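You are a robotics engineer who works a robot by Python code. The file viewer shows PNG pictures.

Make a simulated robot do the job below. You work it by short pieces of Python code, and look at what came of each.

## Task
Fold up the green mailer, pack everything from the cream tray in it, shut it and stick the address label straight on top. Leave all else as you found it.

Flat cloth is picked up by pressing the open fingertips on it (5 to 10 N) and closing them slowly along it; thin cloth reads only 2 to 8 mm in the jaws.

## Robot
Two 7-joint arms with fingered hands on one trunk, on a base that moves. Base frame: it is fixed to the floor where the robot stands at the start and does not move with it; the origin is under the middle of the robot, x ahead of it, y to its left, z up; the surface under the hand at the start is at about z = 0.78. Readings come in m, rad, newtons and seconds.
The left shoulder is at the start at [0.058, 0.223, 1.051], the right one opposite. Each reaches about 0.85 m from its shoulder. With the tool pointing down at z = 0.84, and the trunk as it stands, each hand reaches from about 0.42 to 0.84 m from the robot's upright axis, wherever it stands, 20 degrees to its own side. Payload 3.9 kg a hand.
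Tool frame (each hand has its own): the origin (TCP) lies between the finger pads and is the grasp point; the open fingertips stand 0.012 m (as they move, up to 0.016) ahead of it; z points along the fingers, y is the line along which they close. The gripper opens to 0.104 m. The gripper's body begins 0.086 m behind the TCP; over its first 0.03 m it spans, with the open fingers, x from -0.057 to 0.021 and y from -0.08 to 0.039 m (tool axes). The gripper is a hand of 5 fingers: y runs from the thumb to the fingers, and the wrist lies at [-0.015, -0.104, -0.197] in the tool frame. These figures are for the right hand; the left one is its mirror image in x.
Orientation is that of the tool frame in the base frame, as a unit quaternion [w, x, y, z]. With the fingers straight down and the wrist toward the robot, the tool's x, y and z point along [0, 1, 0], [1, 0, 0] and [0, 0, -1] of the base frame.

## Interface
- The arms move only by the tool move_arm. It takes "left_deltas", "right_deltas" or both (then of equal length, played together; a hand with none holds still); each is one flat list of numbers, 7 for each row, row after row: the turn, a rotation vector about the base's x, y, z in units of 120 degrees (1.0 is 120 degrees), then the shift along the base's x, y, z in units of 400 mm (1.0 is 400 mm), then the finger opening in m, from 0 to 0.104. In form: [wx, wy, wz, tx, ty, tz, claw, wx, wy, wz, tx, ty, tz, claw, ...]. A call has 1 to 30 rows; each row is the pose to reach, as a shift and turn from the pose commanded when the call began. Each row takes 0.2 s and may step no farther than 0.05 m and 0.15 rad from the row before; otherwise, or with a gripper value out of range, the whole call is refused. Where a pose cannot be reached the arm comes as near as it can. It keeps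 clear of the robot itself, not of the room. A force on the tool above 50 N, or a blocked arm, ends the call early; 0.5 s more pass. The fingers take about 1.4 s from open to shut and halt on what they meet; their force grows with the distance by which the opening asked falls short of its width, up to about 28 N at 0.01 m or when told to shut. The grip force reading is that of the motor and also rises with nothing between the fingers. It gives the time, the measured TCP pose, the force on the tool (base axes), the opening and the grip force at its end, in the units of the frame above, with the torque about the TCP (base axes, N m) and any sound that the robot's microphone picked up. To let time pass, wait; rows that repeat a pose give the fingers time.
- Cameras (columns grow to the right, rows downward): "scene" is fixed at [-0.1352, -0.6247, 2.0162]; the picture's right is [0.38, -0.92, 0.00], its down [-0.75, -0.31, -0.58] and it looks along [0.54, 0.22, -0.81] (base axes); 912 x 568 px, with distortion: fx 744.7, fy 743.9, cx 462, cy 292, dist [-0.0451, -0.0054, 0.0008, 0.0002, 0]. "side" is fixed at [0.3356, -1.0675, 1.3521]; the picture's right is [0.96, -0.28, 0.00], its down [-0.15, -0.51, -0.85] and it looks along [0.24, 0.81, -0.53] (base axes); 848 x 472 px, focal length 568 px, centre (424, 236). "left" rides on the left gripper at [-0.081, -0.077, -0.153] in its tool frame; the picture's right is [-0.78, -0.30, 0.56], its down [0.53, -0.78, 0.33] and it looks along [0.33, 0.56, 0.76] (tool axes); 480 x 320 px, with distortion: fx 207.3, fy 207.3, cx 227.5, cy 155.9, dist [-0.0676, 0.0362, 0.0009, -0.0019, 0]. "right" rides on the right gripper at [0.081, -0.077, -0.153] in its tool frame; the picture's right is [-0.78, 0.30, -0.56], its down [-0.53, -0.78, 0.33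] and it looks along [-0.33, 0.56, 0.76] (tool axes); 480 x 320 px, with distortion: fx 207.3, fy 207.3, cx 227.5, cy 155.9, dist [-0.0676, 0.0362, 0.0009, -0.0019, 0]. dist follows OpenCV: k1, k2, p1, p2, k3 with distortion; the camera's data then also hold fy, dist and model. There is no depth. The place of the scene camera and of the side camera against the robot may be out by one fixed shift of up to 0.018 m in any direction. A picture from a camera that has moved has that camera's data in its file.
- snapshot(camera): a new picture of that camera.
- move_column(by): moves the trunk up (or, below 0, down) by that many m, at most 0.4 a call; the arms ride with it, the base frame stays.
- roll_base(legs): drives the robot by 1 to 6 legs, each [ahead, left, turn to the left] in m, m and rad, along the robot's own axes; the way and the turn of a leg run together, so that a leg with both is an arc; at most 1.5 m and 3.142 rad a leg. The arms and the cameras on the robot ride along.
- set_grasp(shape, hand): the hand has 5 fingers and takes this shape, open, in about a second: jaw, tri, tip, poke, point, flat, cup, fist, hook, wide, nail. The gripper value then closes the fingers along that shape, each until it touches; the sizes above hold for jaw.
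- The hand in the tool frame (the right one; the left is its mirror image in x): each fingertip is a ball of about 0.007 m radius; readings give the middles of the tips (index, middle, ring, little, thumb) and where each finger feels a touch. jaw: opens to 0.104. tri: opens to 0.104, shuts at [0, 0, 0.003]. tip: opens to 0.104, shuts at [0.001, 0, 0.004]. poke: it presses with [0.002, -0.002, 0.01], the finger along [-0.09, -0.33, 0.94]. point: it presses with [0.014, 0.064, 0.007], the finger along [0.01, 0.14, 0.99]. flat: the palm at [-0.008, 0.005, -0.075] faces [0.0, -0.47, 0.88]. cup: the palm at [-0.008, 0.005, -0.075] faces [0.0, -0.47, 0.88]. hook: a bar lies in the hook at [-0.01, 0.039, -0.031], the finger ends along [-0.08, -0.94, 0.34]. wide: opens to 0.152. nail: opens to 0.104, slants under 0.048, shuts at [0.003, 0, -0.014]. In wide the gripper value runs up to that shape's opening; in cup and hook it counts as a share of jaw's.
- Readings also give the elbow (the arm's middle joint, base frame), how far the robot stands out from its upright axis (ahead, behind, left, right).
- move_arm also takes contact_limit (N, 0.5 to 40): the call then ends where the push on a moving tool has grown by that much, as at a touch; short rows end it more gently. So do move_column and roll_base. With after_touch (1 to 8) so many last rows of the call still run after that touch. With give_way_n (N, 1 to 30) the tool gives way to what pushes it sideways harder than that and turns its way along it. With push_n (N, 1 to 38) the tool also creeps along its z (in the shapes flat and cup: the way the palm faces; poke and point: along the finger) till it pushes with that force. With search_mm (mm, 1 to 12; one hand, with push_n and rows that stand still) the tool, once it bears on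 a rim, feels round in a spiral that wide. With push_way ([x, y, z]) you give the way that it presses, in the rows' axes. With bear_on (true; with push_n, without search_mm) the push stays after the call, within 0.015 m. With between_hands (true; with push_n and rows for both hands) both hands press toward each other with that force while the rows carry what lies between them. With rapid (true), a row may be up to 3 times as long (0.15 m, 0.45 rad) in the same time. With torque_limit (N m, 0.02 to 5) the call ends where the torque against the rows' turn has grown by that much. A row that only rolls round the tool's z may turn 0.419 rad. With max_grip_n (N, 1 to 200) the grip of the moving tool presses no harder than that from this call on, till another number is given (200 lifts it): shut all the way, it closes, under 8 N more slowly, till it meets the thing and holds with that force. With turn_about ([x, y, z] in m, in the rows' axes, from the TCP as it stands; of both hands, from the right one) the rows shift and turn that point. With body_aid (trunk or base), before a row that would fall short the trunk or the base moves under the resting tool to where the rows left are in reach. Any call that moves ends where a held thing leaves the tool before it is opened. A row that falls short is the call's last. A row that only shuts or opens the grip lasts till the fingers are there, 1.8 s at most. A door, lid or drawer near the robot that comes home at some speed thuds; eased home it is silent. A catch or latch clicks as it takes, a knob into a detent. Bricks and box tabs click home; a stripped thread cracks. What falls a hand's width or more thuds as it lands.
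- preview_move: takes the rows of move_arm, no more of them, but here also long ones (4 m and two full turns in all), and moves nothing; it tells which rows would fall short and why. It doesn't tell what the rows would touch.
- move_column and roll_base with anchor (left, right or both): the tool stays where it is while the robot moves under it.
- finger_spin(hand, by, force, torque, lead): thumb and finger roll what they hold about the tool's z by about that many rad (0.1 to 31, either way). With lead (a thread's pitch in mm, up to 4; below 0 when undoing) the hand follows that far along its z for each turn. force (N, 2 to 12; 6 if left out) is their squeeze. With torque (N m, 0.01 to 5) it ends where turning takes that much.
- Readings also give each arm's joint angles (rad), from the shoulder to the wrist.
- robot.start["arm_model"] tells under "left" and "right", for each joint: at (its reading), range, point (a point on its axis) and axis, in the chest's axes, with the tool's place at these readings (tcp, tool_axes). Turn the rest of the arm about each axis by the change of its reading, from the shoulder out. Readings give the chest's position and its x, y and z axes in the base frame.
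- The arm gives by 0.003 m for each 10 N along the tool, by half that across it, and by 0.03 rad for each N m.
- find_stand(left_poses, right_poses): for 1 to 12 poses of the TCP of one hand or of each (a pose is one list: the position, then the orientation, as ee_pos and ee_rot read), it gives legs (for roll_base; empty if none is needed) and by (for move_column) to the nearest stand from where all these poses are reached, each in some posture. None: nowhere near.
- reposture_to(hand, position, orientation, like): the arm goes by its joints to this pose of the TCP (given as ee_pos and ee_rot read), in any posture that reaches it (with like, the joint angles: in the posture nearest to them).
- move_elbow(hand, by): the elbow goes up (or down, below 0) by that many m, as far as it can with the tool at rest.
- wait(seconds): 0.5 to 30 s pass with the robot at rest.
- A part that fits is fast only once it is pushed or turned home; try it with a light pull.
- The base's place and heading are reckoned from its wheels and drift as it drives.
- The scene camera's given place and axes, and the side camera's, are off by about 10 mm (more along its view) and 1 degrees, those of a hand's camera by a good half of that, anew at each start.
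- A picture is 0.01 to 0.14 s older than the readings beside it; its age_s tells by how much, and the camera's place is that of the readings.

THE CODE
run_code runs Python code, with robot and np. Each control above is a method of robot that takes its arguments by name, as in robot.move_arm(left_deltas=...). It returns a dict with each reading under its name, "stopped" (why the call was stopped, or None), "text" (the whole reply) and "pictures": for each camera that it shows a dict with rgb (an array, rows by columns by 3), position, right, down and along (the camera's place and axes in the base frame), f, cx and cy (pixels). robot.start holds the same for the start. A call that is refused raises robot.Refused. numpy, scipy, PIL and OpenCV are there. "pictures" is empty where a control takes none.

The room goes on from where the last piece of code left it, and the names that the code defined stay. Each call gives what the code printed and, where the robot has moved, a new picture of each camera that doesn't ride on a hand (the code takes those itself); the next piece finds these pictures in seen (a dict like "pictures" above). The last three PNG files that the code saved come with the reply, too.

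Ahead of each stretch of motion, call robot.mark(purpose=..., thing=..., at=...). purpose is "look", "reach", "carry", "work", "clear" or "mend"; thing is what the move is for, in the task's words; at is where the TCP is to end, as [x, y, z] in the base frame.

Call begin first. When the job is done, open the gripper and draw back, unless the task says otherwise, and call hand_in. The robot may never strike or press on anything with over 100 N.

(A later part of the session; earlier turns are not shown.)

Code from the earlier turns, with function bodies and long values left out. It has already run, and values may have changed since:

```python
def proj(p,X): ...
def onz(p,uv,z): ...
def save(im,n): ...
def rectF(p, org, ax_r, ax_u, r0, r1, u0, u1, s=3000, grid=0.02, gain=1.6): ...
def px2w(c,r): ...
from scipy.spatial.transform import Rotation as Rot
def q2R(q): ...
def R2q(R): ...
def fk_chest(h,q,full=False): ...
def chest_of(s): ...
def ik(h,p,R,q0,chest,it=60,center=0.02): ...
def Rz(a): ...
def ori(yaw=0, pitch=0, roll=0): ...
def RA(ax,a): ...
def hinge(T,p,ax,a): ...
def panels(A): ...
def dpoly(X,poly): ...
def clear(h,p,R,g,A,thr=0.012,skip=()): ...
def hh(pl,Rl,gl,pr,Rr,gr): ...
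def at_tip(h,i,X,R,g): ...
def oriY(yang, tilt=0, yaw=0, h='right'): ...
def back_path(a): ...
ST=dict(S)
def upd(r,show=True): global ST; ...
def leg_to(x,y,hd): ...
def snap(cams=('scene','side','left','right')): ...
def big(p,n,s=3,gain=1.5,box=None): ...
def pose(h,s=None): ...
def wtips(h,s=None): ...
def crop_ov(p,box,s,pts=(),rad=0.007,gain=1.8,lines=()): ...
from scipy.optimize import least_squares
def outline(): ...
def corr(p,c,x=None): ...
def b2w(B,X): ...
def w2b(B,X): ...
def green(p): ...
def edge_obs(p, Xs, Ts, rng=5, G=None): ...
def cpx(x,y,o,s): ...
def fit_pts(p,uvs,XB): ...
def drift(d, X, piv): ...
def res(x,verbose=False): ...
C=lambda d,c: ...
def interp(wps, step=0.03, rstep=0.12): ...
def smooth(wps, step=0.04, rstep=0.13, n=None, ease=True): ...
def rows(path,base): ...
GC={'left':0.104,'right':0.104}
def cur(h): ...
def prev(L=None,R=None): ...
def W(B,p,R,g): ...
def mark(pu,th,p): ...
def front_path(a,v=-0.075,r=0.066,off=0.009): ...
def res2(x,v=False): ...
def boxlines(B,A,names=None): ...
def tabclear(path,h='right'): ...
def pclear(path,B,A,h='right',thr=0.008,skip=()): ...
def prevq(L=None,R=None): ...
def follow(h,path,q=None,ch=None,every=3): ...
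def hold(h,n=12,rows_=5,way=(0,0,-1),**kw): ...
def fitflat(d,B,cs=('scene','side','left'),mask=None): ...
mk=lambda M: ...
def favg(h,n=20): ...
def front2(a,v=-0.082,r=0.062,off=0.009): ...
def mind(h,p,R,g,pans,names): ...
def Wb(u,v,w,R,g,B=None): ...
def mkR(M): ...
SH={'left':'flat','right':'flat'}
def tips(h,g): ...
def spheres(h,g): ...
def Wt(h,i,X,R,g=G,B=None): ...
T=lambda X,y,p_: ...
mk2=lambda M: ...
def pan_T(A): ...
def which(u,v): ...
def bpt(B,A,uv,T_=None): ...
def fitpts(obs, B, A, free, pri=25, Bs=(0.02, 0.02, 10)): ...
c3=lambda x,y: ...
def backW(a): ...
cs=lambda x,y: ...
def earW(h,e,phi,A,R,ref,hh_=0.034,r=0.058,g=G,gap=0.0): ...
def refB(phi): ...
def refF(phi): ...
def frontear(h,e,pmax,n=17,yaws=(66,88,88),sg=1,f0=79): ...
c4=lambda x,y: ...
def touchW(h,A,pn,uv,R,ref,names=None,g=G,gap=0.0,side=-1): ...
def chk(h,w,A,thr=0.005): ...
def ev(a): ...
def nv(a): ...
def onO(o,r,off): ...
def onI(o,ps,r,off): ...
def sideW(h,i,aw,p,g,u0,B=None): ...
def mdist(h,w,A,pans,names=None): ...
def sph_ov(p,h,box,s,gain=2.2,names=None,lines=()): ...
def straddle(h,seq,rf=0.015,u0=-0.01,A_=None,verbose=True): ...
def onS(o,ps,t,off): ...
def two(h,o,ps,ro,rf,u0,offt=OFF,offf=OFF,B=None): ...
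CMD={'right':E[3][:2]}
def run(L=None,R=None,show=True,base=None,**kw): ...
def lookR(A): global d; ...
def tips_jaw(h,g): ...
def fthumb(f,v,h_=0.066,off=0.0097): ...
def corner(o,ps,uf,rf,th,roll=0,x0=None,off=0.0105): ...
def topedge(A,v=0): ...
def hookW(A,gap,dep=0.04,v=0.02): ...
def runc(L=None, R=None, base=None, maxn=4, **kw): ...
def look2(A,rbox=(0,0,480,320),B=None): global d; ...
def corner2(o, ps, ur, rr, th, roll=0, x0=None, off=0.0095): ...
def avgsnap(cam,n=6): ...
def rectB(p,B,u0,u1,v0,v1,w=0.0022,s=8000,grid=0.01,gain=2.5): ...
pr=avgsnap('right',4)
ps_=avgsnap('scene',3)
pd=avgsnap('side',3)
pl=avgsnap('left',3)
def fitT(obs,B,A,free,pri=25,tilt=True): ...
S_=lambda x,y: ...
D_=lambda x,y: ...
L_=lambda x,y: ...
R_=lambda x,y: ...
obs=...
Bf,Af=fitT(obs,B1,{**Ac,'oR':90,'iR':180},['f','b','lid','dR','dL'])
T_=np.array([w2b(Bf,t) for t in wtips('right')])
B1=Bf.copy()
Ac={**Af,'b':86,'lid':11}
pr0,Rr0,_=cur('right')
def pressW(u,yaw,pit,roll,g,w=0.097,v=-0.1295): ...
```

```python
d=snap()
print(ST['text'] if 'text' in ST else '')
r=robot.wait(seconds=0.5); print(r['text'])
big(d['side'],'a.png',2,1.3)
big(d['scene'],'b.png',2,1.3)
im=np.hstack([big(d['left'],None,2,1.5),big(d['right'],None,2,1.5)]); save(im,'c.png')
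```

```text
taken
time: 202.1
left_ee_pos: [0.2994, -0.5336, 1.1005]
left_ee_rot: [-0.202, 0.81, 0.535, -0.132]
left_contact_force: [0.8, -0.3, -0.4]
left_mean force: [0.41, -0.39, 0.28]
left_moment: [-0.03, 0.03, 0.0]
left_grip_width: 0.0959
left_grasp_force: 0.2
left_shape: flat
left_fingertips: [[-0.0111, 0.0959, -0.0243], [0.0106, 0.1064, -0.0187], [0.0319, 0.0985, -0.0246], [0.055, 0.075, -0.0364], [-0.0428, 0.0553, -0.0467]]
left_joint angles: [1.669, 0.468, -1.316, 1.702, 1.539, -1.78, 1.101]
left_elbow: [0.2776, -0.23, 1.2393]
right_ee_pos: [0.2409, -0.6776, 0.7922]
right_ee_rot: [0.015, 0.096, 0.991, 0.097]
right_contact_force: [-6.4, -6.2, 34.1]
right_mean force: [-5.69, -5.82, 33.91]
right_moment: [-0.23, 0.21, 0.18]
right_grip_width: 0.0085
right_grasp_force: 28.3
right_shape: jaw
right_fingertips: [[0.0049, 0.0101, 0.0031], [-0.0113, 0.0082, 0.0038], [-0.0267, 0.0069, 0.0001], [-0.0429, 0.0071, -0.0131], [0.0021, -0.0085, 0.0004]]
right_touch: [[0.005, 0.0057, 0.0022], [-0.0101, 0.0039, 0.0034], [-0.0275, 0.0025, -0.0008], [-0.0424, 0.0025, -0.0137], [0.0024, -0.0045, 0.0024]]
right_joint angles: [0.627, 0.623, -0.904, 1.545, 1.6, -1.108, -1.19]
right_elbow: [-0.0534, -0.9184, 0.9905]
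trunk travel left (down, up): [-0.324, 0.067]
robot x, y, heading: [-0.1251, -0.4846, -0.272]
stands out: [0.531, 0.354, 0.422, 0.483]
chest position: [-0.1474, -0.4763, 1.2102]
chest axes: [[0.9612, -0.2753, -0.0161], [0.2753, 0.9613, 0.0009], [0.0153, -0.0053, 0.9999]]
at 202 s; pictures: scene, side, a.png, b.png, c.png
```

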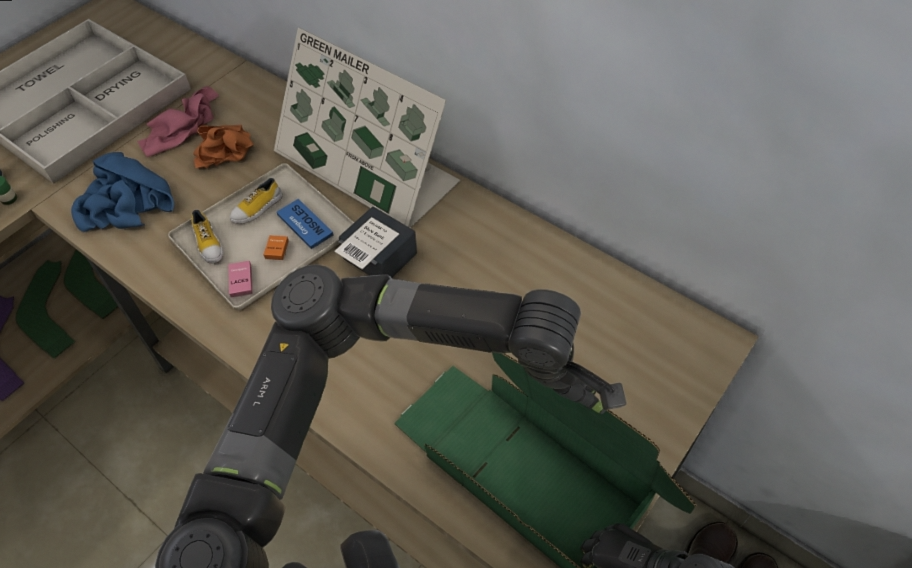

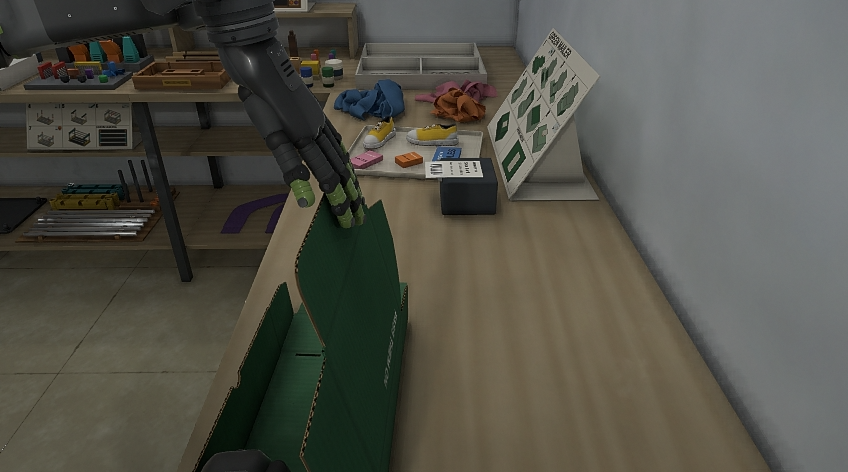

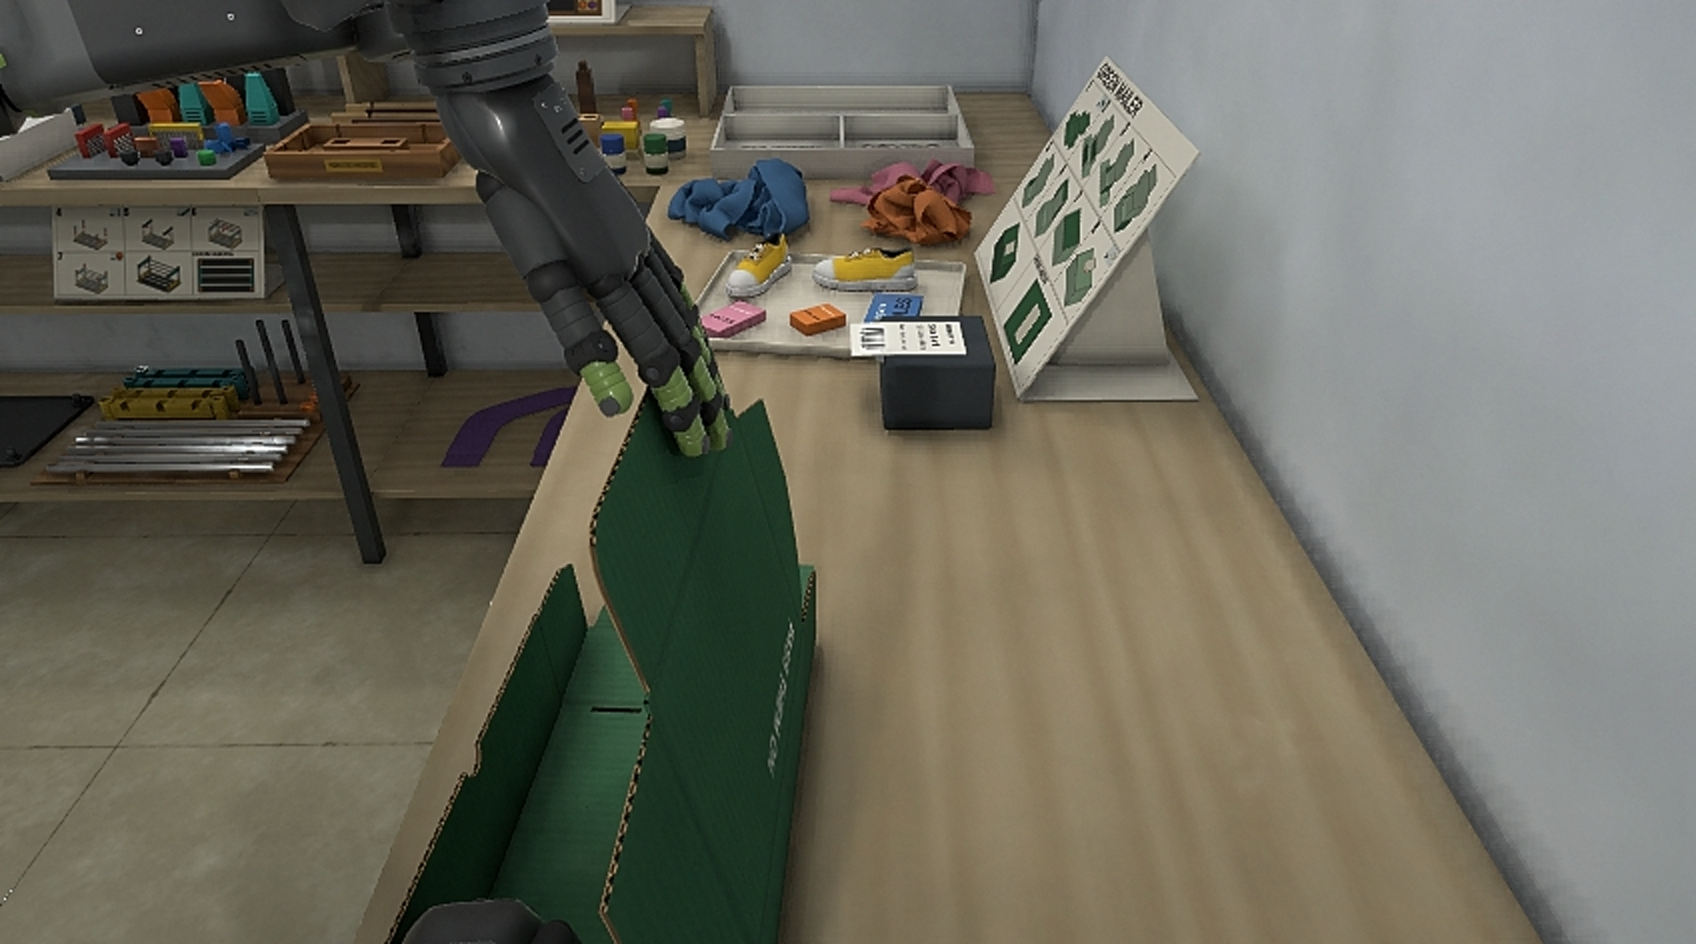

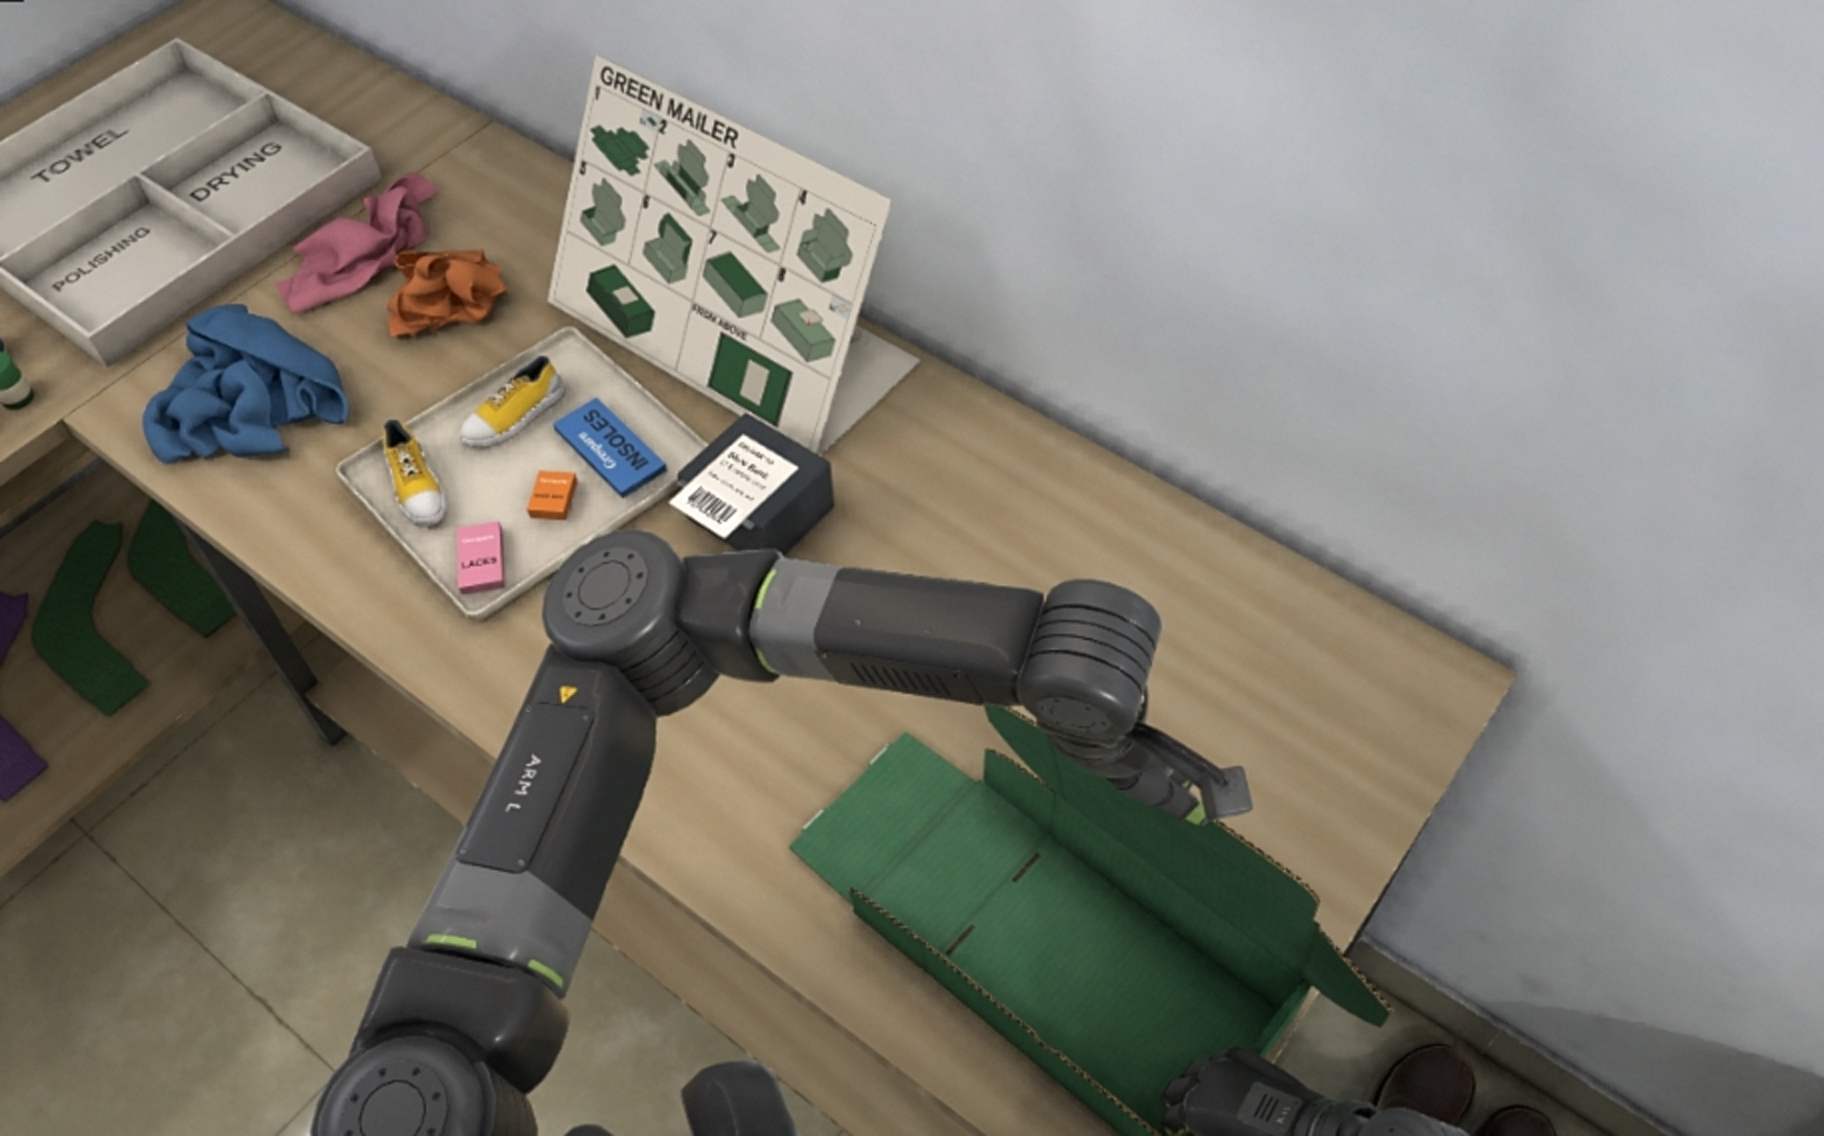

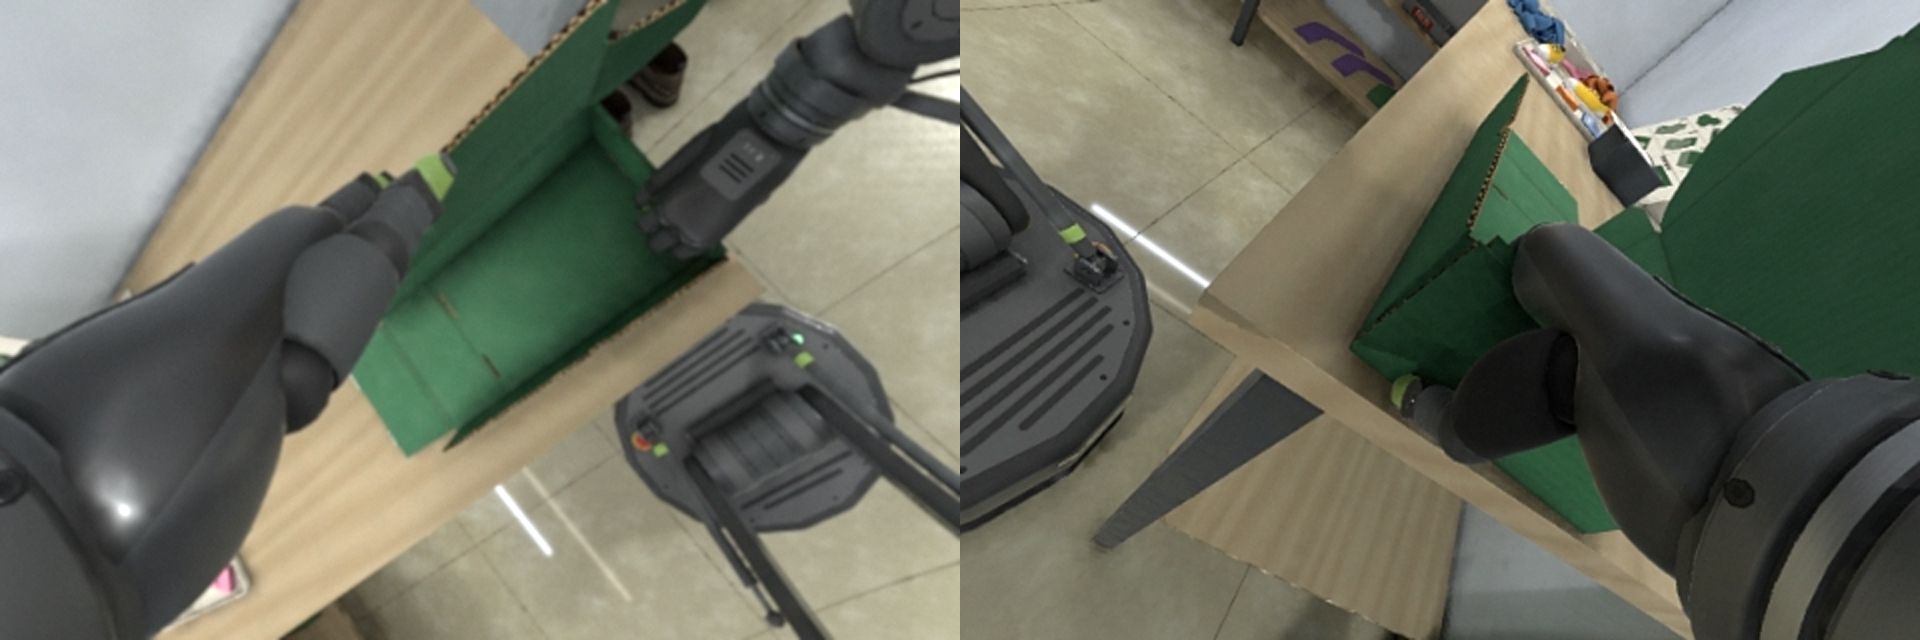

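```python
SH['left']='jaw'
pr,Rr=pose('right')
tp=np.array(ST['right_fingertips']); print('R tips box',np.round(w2b(B1,pr+tp@Rr.T),4))
A=dict(Ac); A['b']=89; A['lid']=5
for u in (0.01,0.02,0.03):
  for yaw in (-90,-80):
    for pit in (5,15):
      for roll in (0,):
        R=ori(yaw,pit,roll); w=Wb(u,-0.1315,0.094,R,0.0)
        print(u,yaw,pit,roll,hh(w[0],w[1],0,pr,Rr,0.0085),round(mdist('left',w,A,['lid','tuck','dR','b'])*1000))
SH['left']='flat'
```

```text
R tips box [[-0.061  -0.1244  0.0091]
 [-0.0447 -0.124   0.0083]
 [-0.0292 -0.1239  0.0118]
 [-0.013  -0.1242  0.025 ]
 [-0.0558 -0.1426  0.0082]]
0.01 -90 5 0 (-8, 'ix', 'palm') 5
0.01 -90 15 0 (-7, 'ix', 'palm') 7
0.01 -80 5 0 (-6, 'ix', 'palm') 7
0.01 -80 15 0 (-5, 'ix', 'palm') 11
0.02 -90 5 0 (2, 'ix', 'palm') -5
0.02 -90 15 0 (2, 'ix', 'palm') -3
0.02 -80 5 0 (4, 'ix', 'palm') -3
0.02 -80 15 0 (5, 'ix', 'palm') 2
0.03 -90 5 0 (12, 'ix', 'palm') -15
0.03 -90 15 0 (12, 'ix', 'palm') -13
0.03 -80 5 0 (14, 'ix', 'palm') -13
0.03 -80 15 0 (14, 'ix', 'palm') -8
at 202 s; pictures: none, as the robot has not moved
```

```python
pl,Rl,gl=cur('left'); pb=w2b(B1,pl); print(pb, np.round(w2b(B1,pl+np.array(ST['left_fingertips'])@Rl.T),3))
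w1=(b2w(B1,pb+[0.008,0,0.055]),Rl,gl)
w2=Wb(-0.03,-0.04,0.365,ori(-40,-10),gl)
PL=smooth([(pl,Rl,gl),w1,w2])
SH['left']='jaw'
Rp=ori(-80,15)
w3=Wb(-0.01,-0.10,0.24,ori(-70,10),0.03)
w4=Wb(0.017,-0.1325,0.125,Rp,0.0)
P2=smooth([(w2[0],w2[1],0.104),w3,w4])
A=dict(Ac);A['b']=89;A['lid']=5
pr,Rr=pose('right')
for w in P2: print(np.round(w2b(B1,w[0]),3),hh(w[0],w[1],w[2],pr,Rr,0.0085),round(mdist('left',w,A,['lid','tuck','dR','b'])*1000))
SH['left']='flat'
print(prevq(L=PL+P2+[Wb(0.017,-0.1325,0.085,Rp,0.0)]))
```

```text
[-0.04552214  0.02097896  0.31846029] [[ 0.049  0.003  0.295]
 [ 0.058  0.024  0.285]
 [ 0.055  0.045  0.294]
 [ 0.042  0.069  0.316]
 [ 0.023 -0.025  0.333]]
[-0.027 -0.049  0.351] (193, 'ixT', 'wrist') 35
[-0.024 -0.059  0.333] (176, 'ixT', 'wrist') 27
[-0.02  -0.07   0.309] (156, 'ixT', 'wrist') 24
[-0.016 -0.083  0.282] (133, 'ixT', 'wrist') 20
[-0.012 -0.095  0.251] (108, 'ixT', 'wrist') 22
[-0.006 -0.107  0.219] (83, 'ixT', 'wrist') 19
[ 0.001 -0.117  0.186] (60, 'ixT', 'wrist') 14
[ 0.01  -0.126  0.153] (33, 'ixT', 'palm') 8
[ 0.017 -0.132  0.125] (11, 'ixT', 'palm') 2
every row is in reach
at 202 s; pictures: scene, side
```

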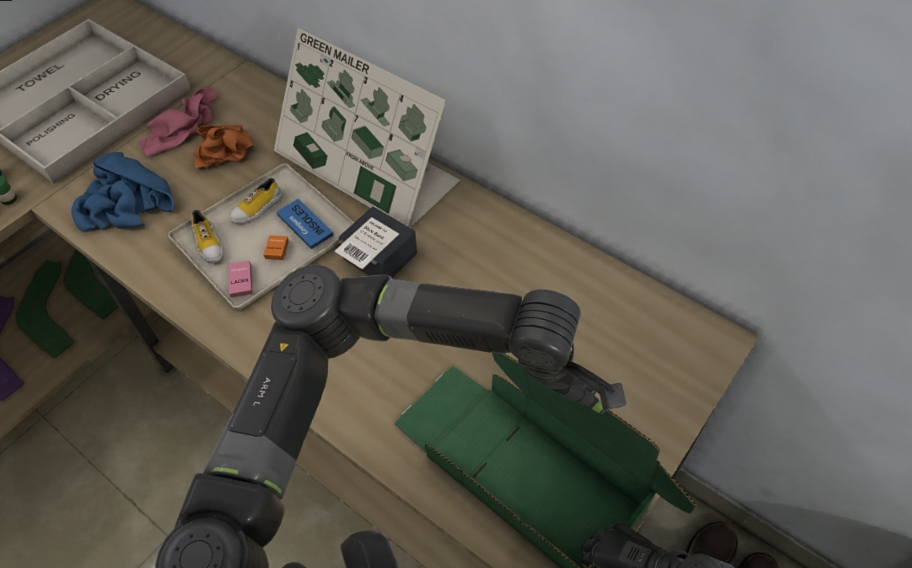

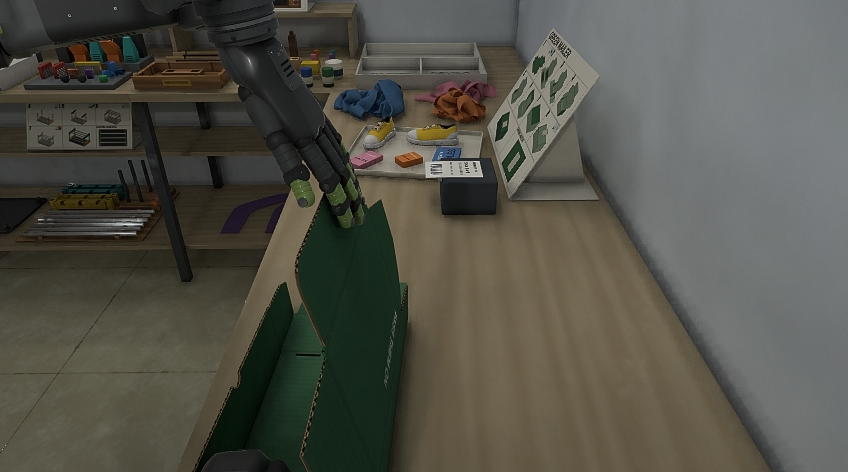

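```python
F=np.array([-5.7,-5.8,33.9]); dlt=F/np.linalg.norm(F)*0.0062
PR=[(pr+dlt*min(1,(i+1)/3),Rr,0.0) for i in range(len(PL))]
mark('clear','green mailer lid',w2[0])
r=run(L=PL,R=PR); CMD['right']=None
if not r['stopped']:
    r=upd(robot.set_grasp(shape='jaw',hand='left')); SH['left']='jaw'; GC['left']=0.104
d=snap()
im=np.hstack([big(d['left'],None,2,1.5),big(d['right'],None,2,1.5)]); save(im,'c.png')
```

```text
t 204.9 stopped: None
  left [0.2964, -0.5966, 1.1444] F [0.2, -1.1, 0.3] M [-0.04, -0.01, 0.0] g 0.0959 0.1 el [0.2782, -0.2433, 1.2517]
  right [0.2406, -0.6777, 0.7923] F [-1.2, -3.9, 24.5] M [-0.18, 0.17, 0.16] g 0.0084 27.7 el [-0.056, -0.92, 0.9888]
  | right_touch: [[0.0057, 0.0049, 0.0021], [-0.0099, 0.003, 0.003], [-0.0274, 0.0018, -0.0012], [-0.0416, 0.0033, -0.0146], [0.0007, -0.0032, 0.0018]]
  | left joints allow a turn about the tool's z of: [1.92, -2.269]
  | right joints allow a turn about the tool's z of: [2.793, -2.443]
t 205.8 stopped: None
  left [0.2961, -0.5968, 1.1449] F [0.4, -1.3, 0.5] M [0.0, 0.01, -0.01] g 0.0966 0.0 el [0.2782, -0.2433, 1.2517]
  right [0.2406, -0.6777, 0.7923] F [-1.8, -3.2, 24.2] M [-0.1, 0.18, 0.17] g 0.0084 28.0 el [-0.056, -0.92, 0.9888]
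  | right_touch: [[0.0046, 0.0062, 0.0021], [-0.0101, 0.0037, 0.0032], [-0.0274, 0.0015, -0.0009], [-0.0417, 0.0035, -0.0138], [0.0015, -0.0039, 0.002]]
at 206 s; pictures: scene, side, c.png
```

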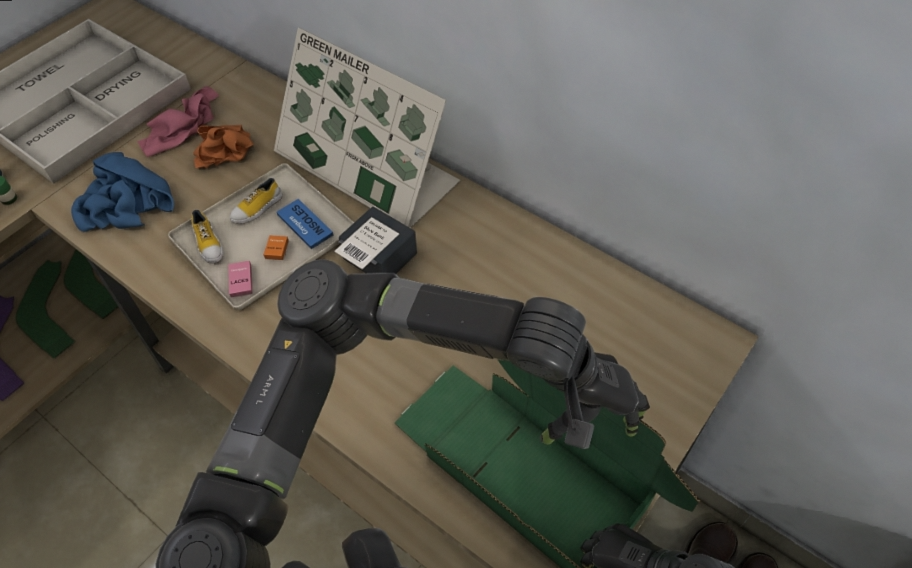

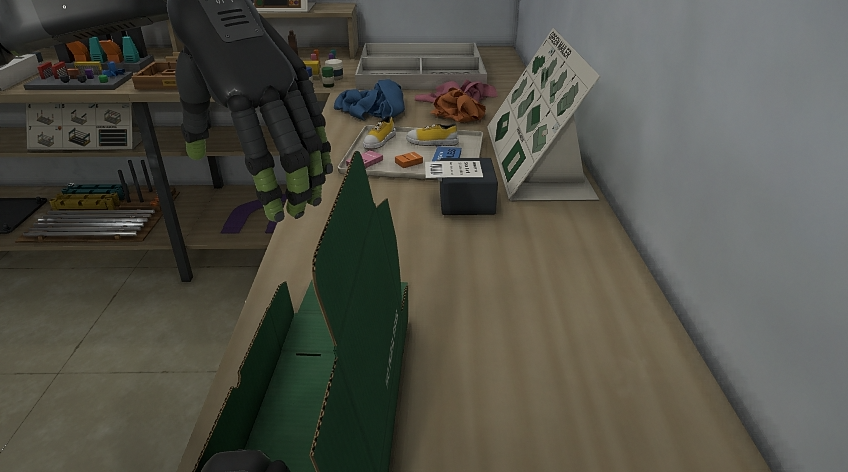

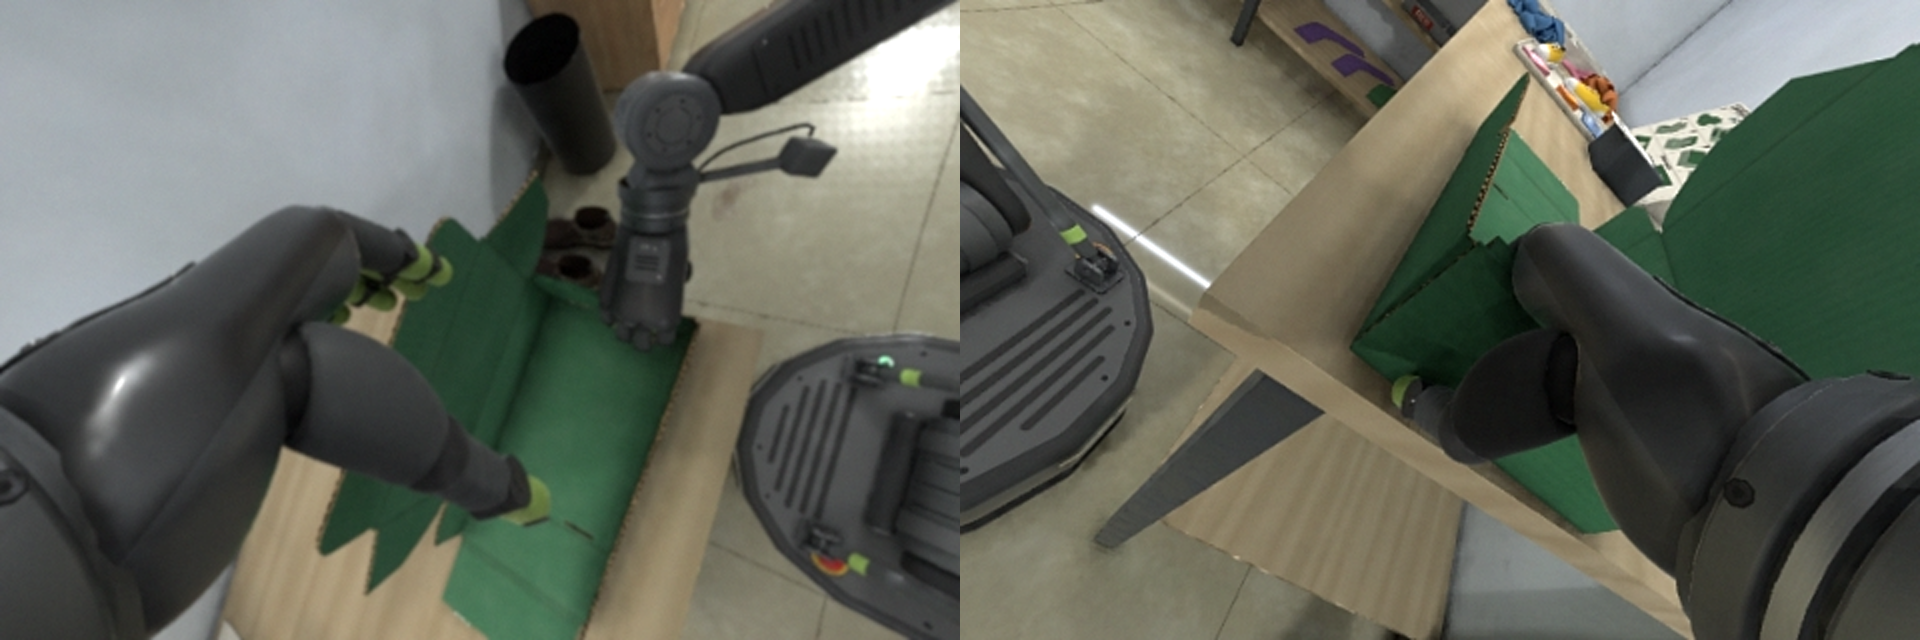

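```python
w3=Wb(-0.02,-0.10,0.24,ori(-68,10),0.03)
Rp=ori(-78,15)
w4=Wb(0.015,-0.1325,0.122,Rp,0.0)
P2=smooth([cur('left'),w3,w4])
pr,Rr=pose('right'); F=np.array([-1.5,-3.5,24.3]); dlt=F/np.linalg.norm(F)*0.005
PR=[(pr+dlt*min(1,(i+1)/3),Rr,0.0) for i in range(len(P2))]
mark('reach','right side wall of the green mailer',w4[0])
r=run(L=P2,R=PR,base=('left',)); CMD['right']=None
pL=avgsnap('left'); pRt=avgsnap('right')
def wl(v,w,u0=-0.083,u1=0.083,B=None): return [b2w(B1 if B is None else B,np.array([u,v,w])) for u in (u0,u1)]
big(pL,'a.png',3,2.0)
save(crop_ov(pL,(180,60,400,260),5,gain=2.5,lines=[wl(-0.1365,0.086),wl(-0.128,0.086),wl(-0.129,0.002)]),'b.png')
big(pRt,'c.png',3,2.0)
```

```text
t 208.8 stopped: None
  left [0.3062, -0.6983, 0.9035] F [0.4, 0.3, 0.7] M [-0.01, -0.01, 0.02] g 0.0001 28.0 el [0.2506, -0.2599, 1.0627]
  right [0.241, -0.6788, 0.7919] F [2.9, -1.0, 16.5] M [-0.15, 0.16, 0.17] g 0.0085 27.9 el [-0.0612, -0.9201, 0.9879]
  | right_touch: [[0.0049, 0.0064, 0.0025], [-0.0102, 0.0044, 0.0031], [-0.0267, 0.0014, -0.0009], [-0.042, 0.0033, -0.0142], [0.0006, -0.0048, 0.0019]]
  | left joints allow a turn about the tool's z of: [2.094, -3.491]
  | right joints allow a turn about the tool's z of: [2.967, -0.698]
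at 209 s; pictures: scene, side, a.png, b.png, c.png
```

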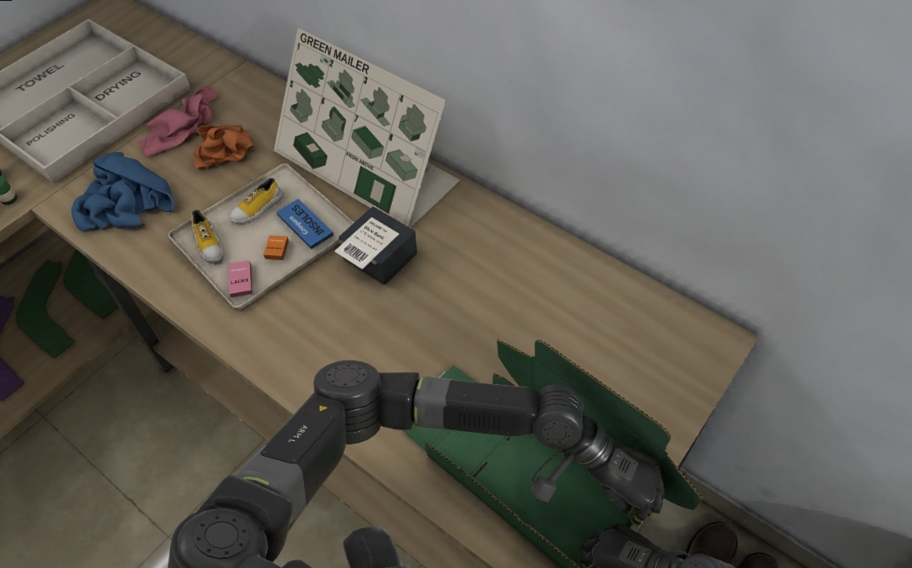

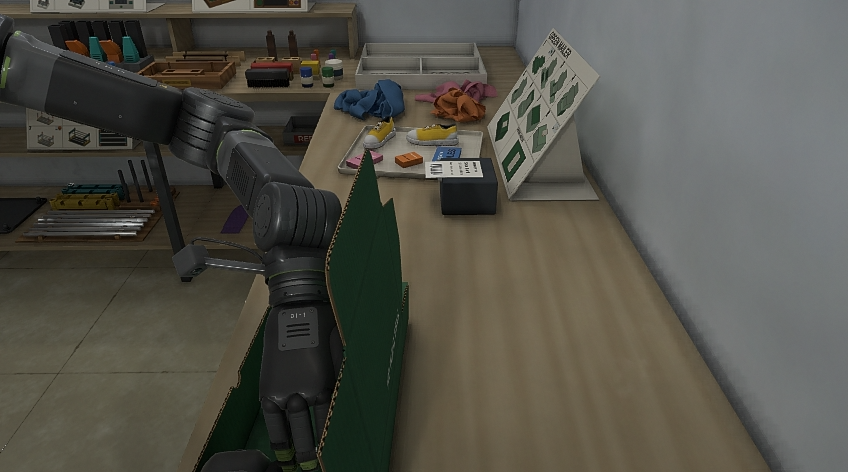

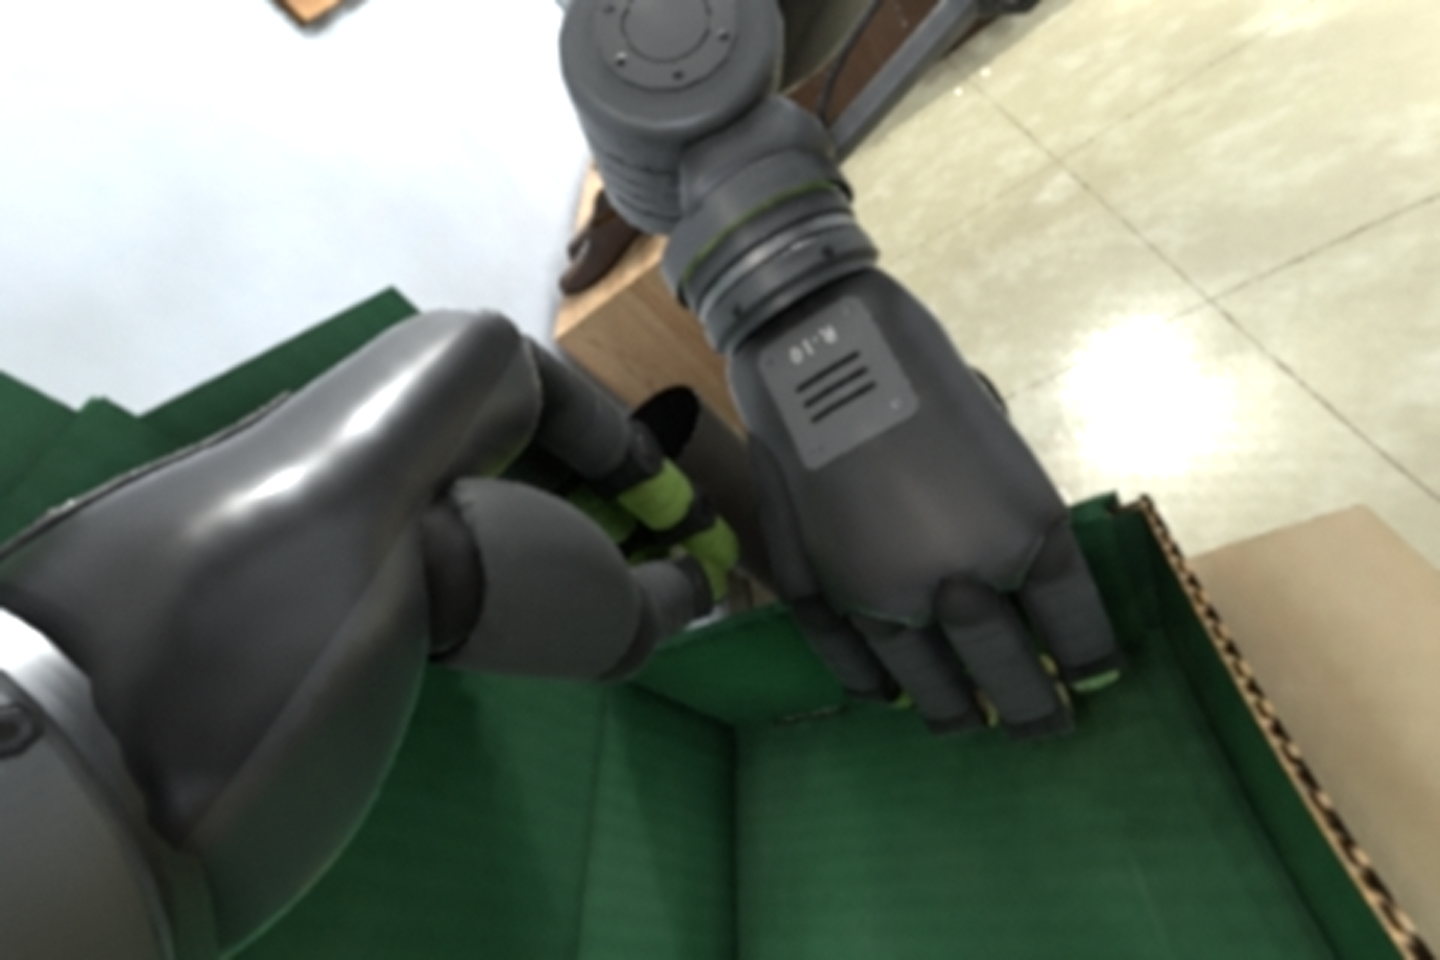

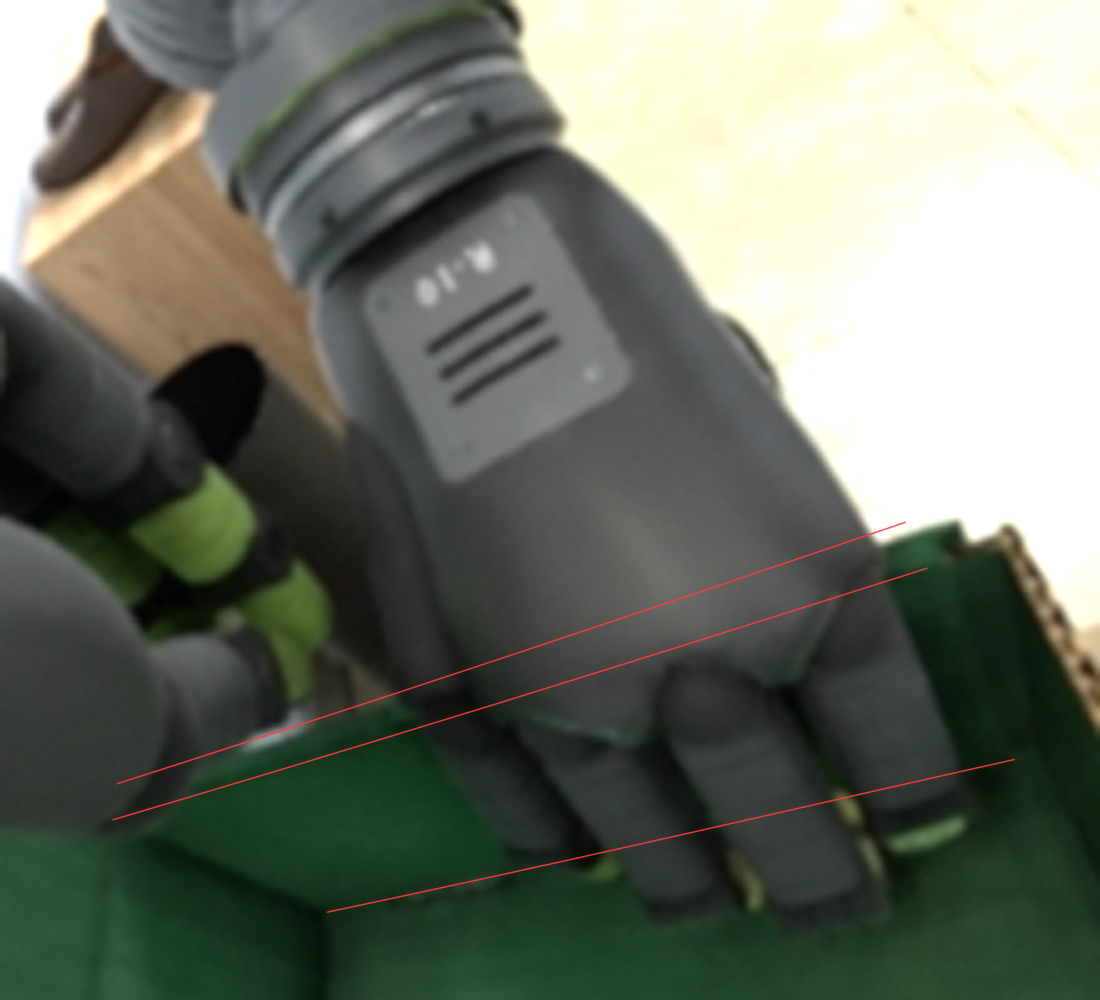

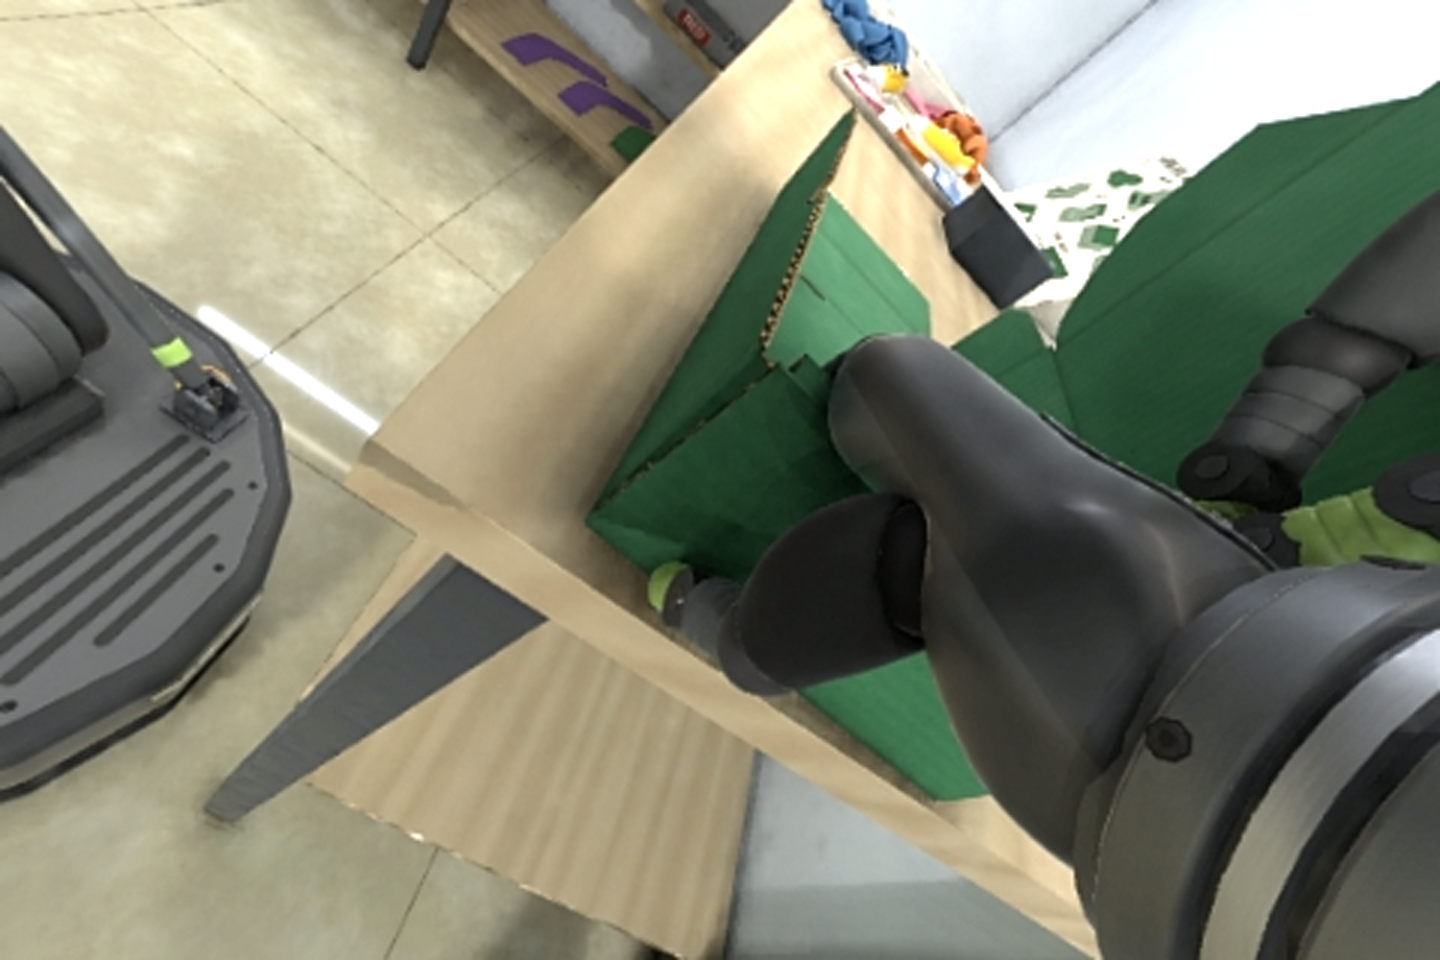

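```python
pL=avgsnap('left',16)
save(crop_ov(pL,(235,195,305,255),16,gain=4.5),'a.png')
save(crop_ov(pL,(345,155,400,225),14,gain=4.0),'b.png')
print(w2b(B1,pL['position']))
for uv in [(258,241.5),(282,237.3),(245,241.5),(230,210.5),(260,200.5)]:
    print(uv,[np.round(w2b(B1,onz(pL,uv,0.7819+w)),4) for w in (0.0022,0.086)])
```

```text
[-0.08224802 -0.04035594  0.2433596 ]
(258, 241.5) [array([ 0.0621, -0.126 ,  0.0022]), array([ 0.012 , -0.0962,  0.086 ])]
(282, 237.3) [array([ 0.0276, -0.125 ,  0.0022]), array([-0.0105, -0.0956,  0.086 ])]
(245, 241.5) [array([ 0.0827, -0.1295,  0.0022]), array([ 0.0254, -0.0985,  0.086 ])]
(230, 210.5) [array([ 0.1104, -0.1826,  0.0022]), array([ 0.0434, -0.1332,  0.086 ])]
(260, 200.5) [array([ 0.0547, -0.1833,  0.0022]), array([ 0.0071, -0.1337,  0.086 ])]
at 209 s; pictures: a.png, b.png
```

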